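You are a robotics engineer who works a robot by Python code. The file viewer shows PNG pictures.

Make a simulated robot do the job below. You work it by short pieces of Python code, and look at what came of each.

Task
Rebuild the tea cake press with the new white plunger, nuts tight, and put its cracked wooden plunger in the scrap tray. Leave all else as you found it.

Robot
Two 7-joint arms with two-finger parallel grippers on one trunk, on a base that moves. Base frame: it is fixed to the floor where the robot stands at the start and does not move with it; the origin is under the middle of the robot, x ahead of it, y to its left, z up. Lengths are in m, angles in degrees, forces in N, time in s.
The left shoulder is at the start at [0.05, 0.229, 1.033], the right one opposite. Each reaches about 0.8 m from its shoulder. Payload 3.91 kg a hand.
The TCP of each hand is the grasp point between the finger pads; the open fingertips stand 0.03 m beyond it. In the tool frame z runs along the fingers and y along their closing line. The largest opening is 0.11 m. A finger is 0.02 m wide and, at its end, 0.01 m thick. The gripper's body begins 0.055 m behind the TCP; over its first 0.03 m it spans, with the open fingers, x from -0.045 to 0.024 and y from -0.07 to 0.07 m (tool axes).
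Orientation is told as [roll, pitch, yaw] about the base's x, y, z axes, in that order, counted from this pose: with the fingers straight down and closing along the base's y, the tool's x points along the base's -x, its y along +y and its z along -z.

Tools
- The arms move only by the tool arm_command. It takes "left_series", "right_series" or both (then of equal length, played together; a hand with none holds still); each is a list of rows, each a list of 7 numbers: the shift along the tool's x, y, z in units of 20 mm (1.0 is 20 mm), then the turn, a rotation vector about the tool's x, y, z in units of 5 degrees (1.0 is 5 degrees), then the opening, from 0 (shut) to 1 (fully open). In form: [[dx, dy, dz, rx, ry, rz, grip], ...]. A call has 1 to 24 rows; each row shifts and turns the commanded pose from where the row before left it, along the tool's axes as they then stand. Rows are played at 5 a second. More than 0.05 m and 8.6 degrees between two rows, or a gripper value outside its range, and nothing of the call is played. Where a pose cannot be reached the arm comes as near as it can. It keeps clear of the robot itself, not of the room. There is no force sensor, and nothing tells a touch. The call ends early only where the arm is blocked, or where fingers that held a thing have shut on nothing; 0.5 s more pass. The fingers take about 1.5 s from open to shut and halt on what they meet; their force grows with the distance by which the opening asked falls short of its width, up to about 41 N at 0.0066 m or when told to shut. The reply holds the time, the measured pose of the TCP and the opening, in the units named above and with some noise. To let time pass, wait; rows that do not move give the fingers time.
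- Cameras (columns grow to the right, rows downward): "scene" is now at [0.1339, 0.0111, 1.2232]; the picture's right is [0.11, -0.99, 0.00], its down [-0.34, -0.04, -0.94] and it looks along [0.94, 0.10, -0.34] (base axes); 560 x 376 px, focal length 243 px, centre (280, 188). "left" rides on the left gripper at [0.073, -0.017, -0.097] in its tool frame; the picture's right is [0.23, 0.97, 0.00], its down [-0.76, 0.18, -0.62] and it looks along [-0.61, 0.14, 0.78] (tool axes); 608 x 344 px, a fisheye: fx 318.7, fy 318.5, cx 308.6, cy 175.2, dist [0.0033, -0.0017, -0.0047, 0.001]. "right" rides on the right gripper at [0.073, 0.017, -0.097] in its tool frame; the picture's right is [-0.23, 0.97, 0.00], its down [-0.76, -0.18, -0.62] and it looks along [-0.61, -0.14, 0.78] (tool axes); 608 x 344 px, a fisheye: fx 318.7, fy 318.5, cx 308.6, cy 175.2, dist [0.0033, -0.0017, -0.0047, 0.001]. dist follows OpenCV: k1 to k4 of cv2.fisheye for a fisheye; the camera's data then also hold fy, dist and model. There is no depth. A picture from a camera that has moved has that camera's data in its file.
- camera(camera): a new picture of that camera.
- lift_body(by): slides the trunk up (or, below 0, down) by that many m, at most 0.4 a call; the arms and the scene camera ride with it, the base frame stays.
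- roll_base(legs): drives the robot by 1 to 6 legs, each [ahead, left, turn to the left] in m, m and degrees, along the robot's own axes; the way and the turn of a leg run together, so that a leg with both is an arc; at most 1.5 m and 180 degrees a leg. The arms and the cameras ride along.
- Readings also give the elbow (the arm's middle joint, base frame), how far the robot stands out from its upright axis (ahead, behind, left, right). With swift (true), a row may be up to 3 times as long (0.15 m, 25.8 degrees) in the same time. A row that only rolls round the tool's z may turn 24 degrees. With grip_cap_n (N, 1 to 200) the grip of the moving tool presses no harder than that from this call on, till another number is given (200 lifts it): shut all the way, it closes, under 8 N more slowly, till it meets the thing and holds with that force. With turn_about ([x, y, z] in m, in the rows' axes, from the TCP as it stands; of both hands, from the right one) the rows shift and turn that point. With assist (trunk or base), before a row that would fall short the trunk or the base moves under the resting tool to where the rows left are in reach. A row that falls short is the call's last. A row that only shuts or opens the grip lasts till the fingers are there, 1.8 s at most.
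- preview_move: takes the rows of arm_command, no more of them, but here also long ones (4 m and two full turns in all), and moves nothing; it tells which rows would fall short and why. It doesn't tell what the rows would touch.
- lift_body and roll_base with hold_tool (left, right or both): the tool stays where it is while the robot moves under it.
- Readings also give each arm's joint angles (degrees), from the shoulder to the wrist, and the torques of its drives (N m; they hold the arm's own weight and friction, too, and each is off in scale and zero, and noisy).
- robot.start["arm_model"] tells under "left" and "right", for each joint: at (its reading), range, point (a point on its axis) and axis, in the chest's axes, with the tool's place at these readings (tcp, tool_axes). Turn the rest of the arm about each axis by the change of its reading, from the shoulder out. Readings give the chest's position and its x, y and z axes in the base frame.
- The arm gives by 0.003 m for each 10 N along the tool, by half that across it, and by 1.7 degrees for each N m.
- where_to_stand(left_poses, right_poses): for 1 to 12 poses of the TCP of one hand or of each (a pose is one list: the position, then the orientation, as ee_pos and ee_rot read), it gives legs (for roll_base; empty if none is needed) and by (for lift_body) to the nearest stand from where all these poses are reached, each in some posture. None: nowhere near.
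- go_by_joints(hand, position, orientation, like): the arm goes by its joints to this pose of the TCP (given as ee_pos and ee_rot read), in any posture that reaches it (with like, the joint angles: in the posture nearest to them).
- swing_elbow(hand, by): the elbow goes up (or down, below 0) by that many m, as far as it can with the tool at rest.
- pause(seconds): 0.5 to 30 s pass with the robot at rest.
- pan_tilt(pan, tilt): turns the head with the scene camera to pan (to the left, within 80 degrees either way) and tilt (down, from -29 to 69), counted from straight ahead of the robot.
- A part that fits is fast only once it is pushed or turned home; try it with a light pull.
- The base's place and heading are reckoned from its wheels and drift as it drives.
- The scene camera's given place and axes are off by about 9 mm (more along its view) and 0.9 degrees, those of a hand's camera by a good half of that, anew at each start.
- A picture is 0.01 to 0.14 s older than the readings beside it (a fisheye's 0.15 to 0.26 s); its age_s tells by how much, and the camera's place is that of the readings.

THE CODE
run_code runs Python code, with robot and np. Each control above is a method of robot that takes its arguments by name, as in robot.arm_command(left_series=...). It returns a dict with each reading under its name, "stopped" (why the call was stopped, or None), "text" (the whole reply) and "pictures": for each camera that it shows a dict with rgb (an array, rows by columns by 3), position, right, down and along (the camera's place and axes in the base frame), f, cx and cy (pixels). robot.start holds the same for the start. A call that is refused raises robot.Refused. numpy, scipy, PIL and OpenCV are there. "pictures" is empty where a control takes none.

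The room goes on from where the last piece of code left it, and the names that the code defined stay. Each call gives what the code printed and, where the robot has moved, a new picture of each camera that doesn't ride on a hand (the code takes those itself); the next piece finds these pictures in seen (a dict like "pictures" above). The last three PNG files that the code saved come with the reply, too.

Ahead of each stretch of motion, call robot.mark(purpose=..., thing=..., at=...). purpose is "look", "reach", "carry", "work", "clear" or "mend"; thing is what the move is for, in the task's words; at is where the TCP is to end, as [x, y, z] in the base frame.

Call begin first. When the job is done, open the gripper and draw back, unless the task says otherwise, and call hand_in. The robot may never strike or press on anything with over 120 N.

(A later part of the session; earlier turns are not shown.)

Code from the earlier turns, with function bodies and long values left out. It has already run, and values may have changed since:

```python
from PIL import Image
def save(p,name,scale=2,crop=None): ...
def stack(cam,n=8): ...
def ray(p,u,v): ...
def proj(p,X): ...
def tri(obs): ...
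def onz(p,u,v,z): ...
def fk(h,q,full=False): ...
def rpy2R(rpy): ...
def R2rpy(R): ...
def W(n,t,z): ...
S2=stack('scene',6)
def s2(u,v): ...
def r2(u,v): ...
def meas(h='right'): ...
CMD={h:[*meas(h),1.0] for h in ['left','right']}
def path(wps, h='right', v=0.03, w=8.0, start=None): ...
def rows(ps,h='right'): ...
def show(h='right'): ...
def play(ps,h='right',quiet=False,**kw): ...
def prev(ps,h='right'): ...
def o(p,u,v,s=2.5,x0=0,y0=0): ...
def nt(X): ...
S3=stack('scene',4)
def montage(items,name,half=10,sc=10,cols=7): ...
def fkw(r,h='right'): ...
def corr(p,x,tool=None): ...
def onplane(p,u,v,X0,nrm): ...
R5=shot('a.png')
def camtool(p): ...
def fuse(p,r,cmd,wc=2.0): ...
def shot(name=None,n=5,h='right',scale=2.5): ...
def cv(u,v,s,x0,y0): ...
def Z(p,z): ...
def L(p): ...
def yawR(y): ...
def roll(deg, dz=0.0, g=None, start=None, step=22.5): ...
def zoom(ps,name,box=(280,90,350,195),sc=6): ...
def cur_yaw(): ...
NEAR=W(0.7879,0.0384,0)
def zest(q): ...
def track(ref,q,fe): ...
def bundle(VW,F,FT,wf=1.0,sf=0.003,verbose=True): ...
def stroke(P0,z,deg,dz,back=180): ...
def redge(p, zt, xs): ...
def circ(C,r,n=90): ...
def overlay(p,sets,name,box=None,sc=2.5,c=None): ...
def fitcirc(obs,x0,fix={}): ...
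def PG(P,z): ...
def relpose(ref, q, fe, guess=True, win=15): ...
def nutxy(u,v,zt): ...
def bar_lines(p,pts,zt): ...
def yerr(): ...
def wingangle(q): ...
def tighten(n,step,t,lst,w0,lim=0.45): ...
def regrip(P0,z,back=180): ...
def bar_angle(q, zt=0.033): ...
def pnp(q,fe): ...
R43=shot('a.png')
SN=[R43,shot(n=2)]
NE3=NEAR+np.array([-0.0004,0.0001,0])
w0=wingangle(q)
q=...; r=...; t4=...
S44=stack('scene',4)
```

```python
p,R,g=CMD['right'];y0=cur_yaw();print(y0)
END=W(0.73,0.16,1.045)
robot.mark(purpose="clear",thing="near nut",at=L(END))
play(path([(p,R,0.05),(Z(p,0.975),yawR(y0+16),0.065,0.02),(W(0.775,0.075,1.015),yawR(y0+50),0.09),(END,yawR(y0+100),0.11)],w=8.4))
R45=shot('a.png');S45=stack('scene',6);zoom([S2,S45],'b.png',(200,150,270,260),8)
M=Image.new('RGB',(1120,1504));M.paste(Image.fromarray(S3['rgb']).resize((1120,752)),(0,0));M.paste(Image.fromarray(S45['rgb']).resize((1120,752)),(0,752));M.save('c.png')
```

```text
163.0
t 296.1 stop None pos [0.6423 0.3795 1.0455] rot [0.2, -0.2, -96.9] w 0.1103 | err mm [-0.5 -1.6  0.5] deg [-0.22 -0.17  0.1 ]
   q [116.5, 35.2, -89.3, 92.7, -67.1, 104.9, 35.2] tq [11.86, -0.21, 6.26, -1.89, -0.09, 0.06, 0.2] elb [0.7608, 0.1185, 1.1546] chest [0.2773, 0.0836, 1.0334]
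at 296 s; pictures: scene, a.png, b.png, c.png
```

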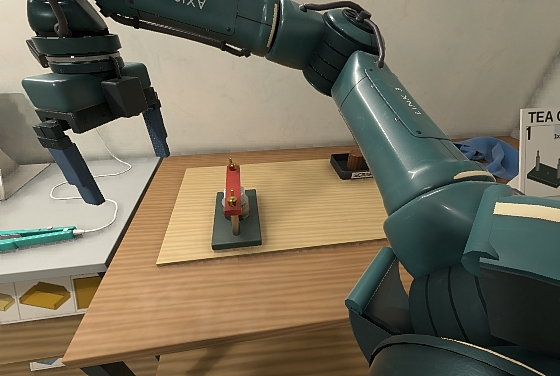

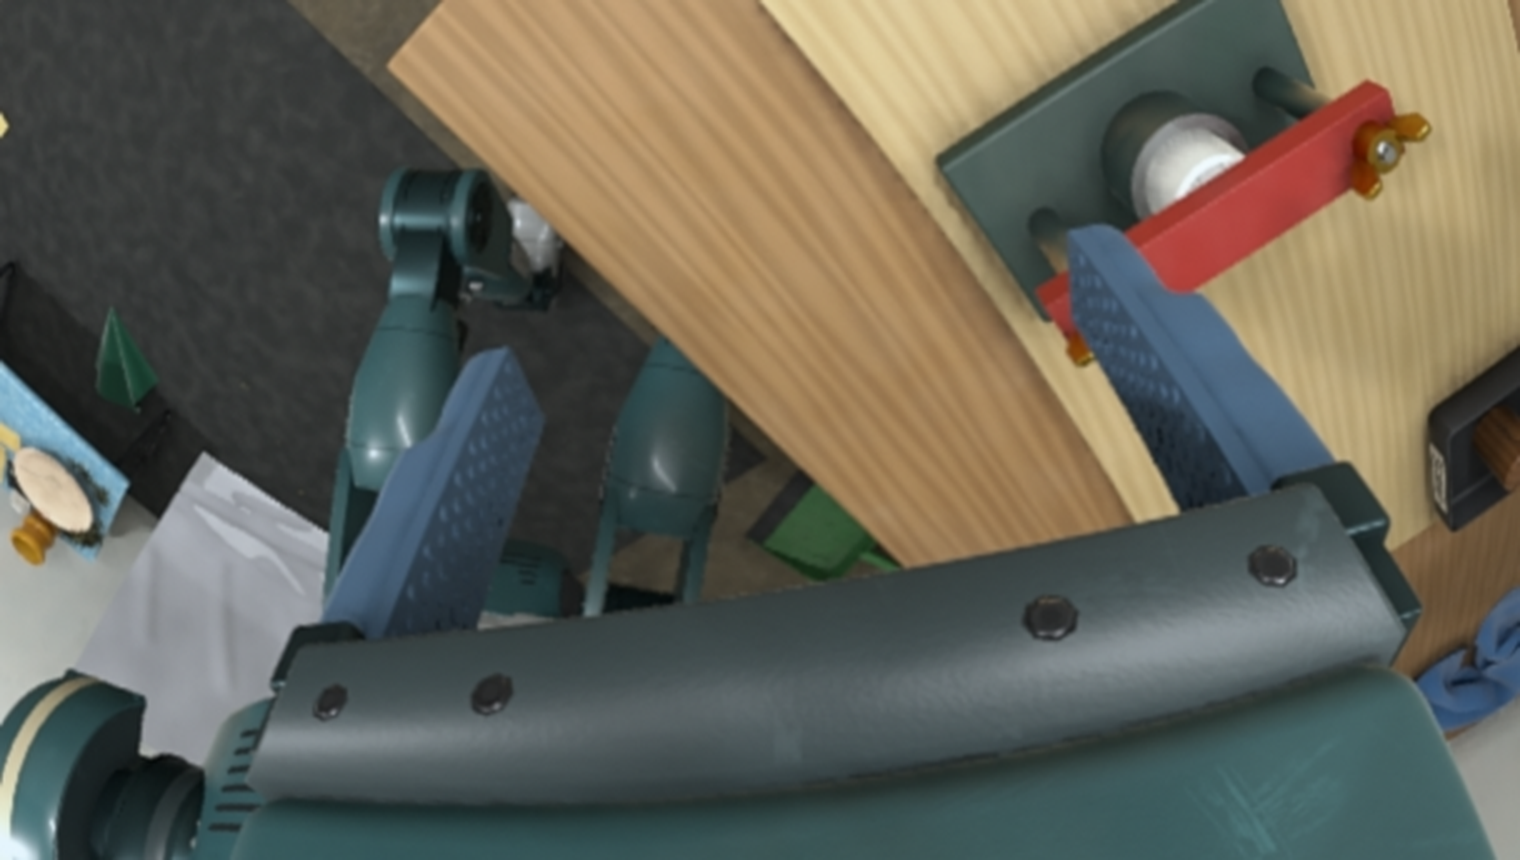

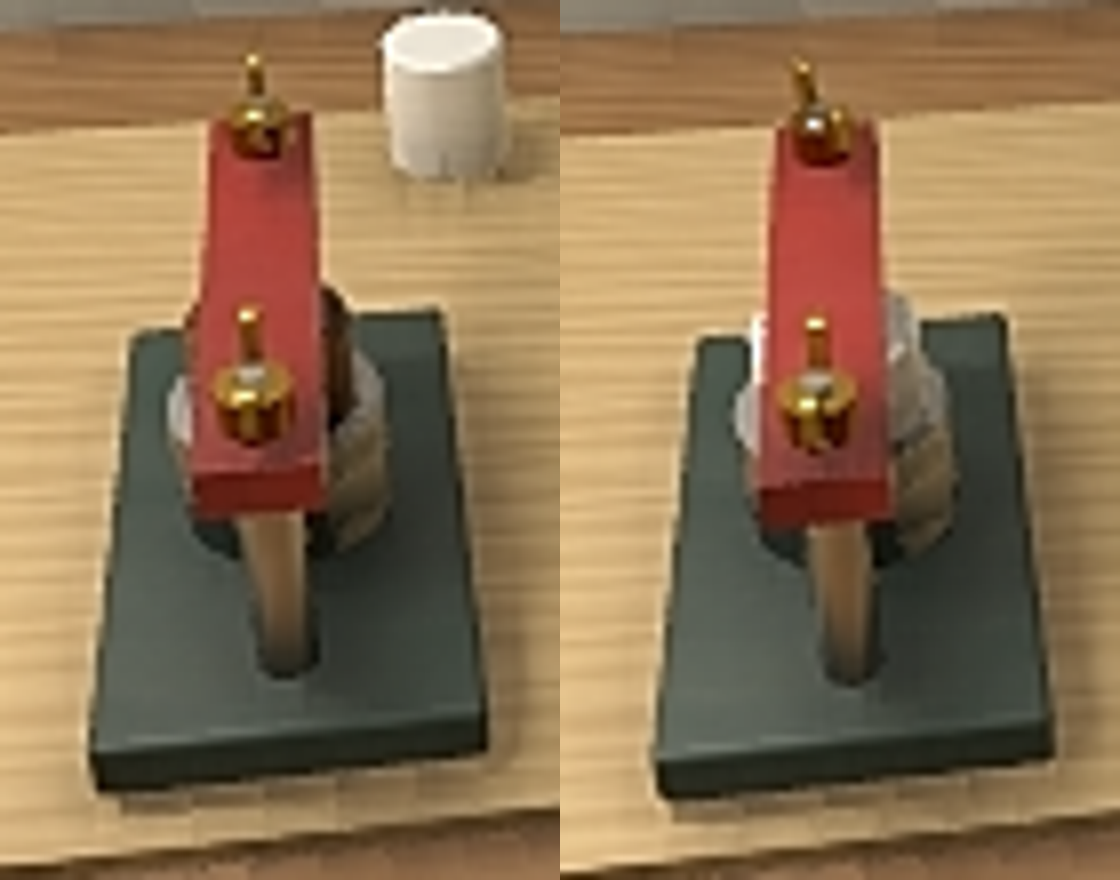

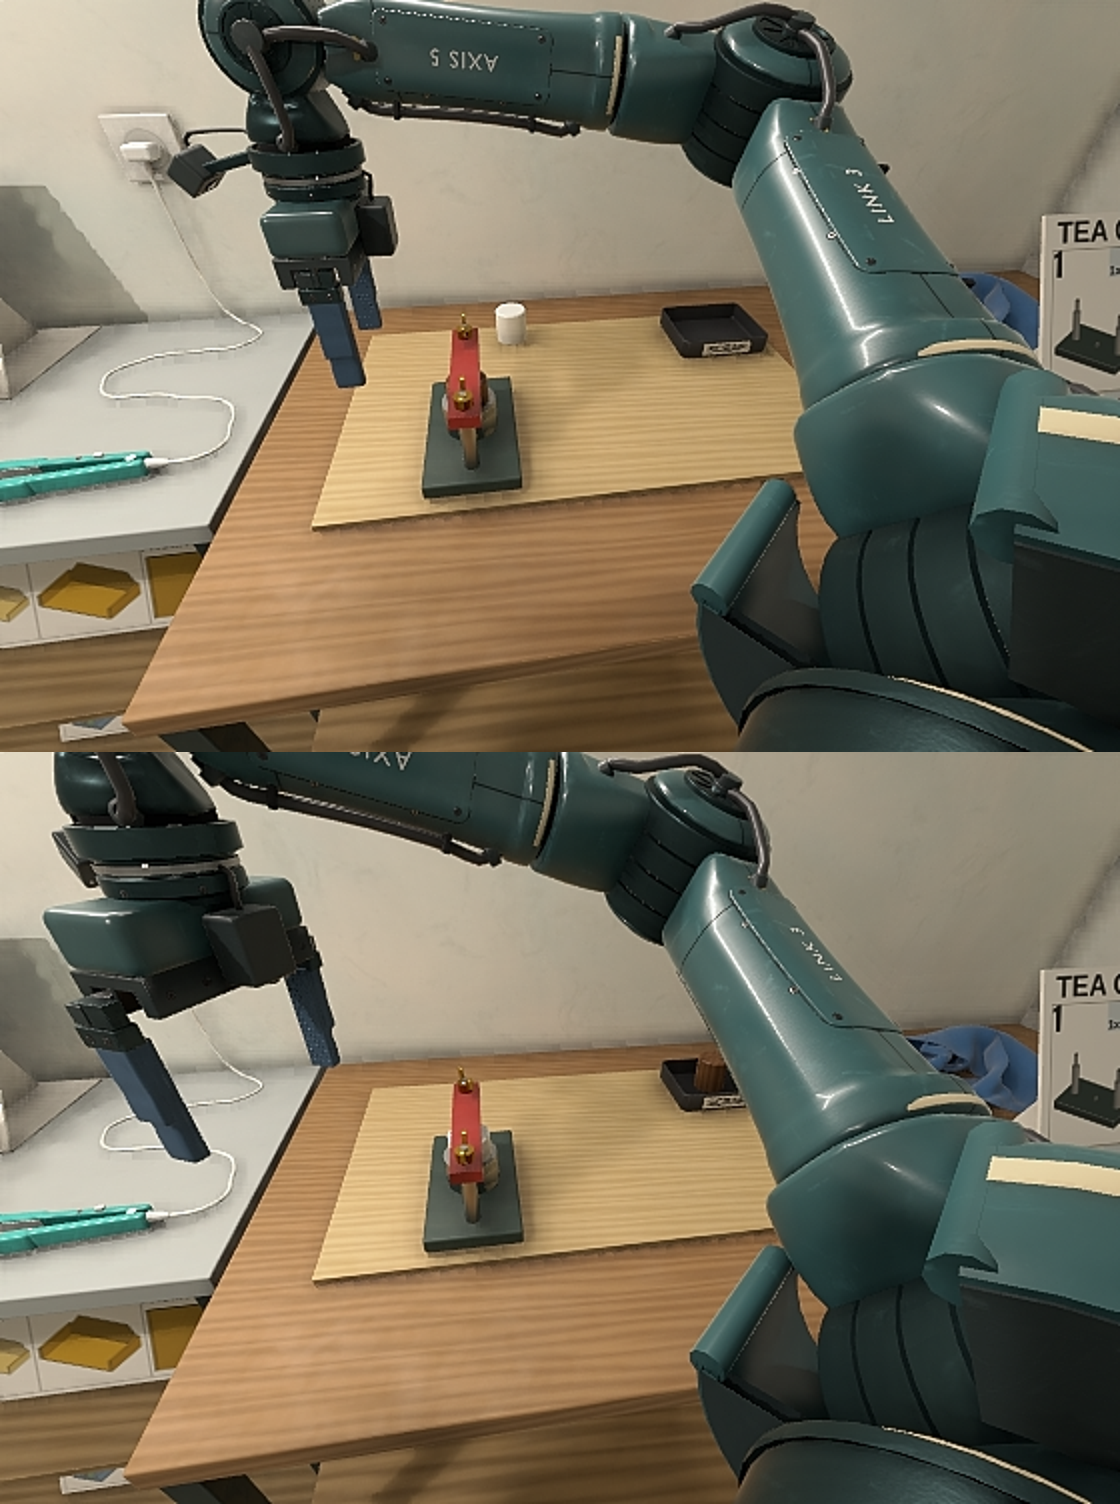

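Request:
hand_in()

```text
Handed in.
```

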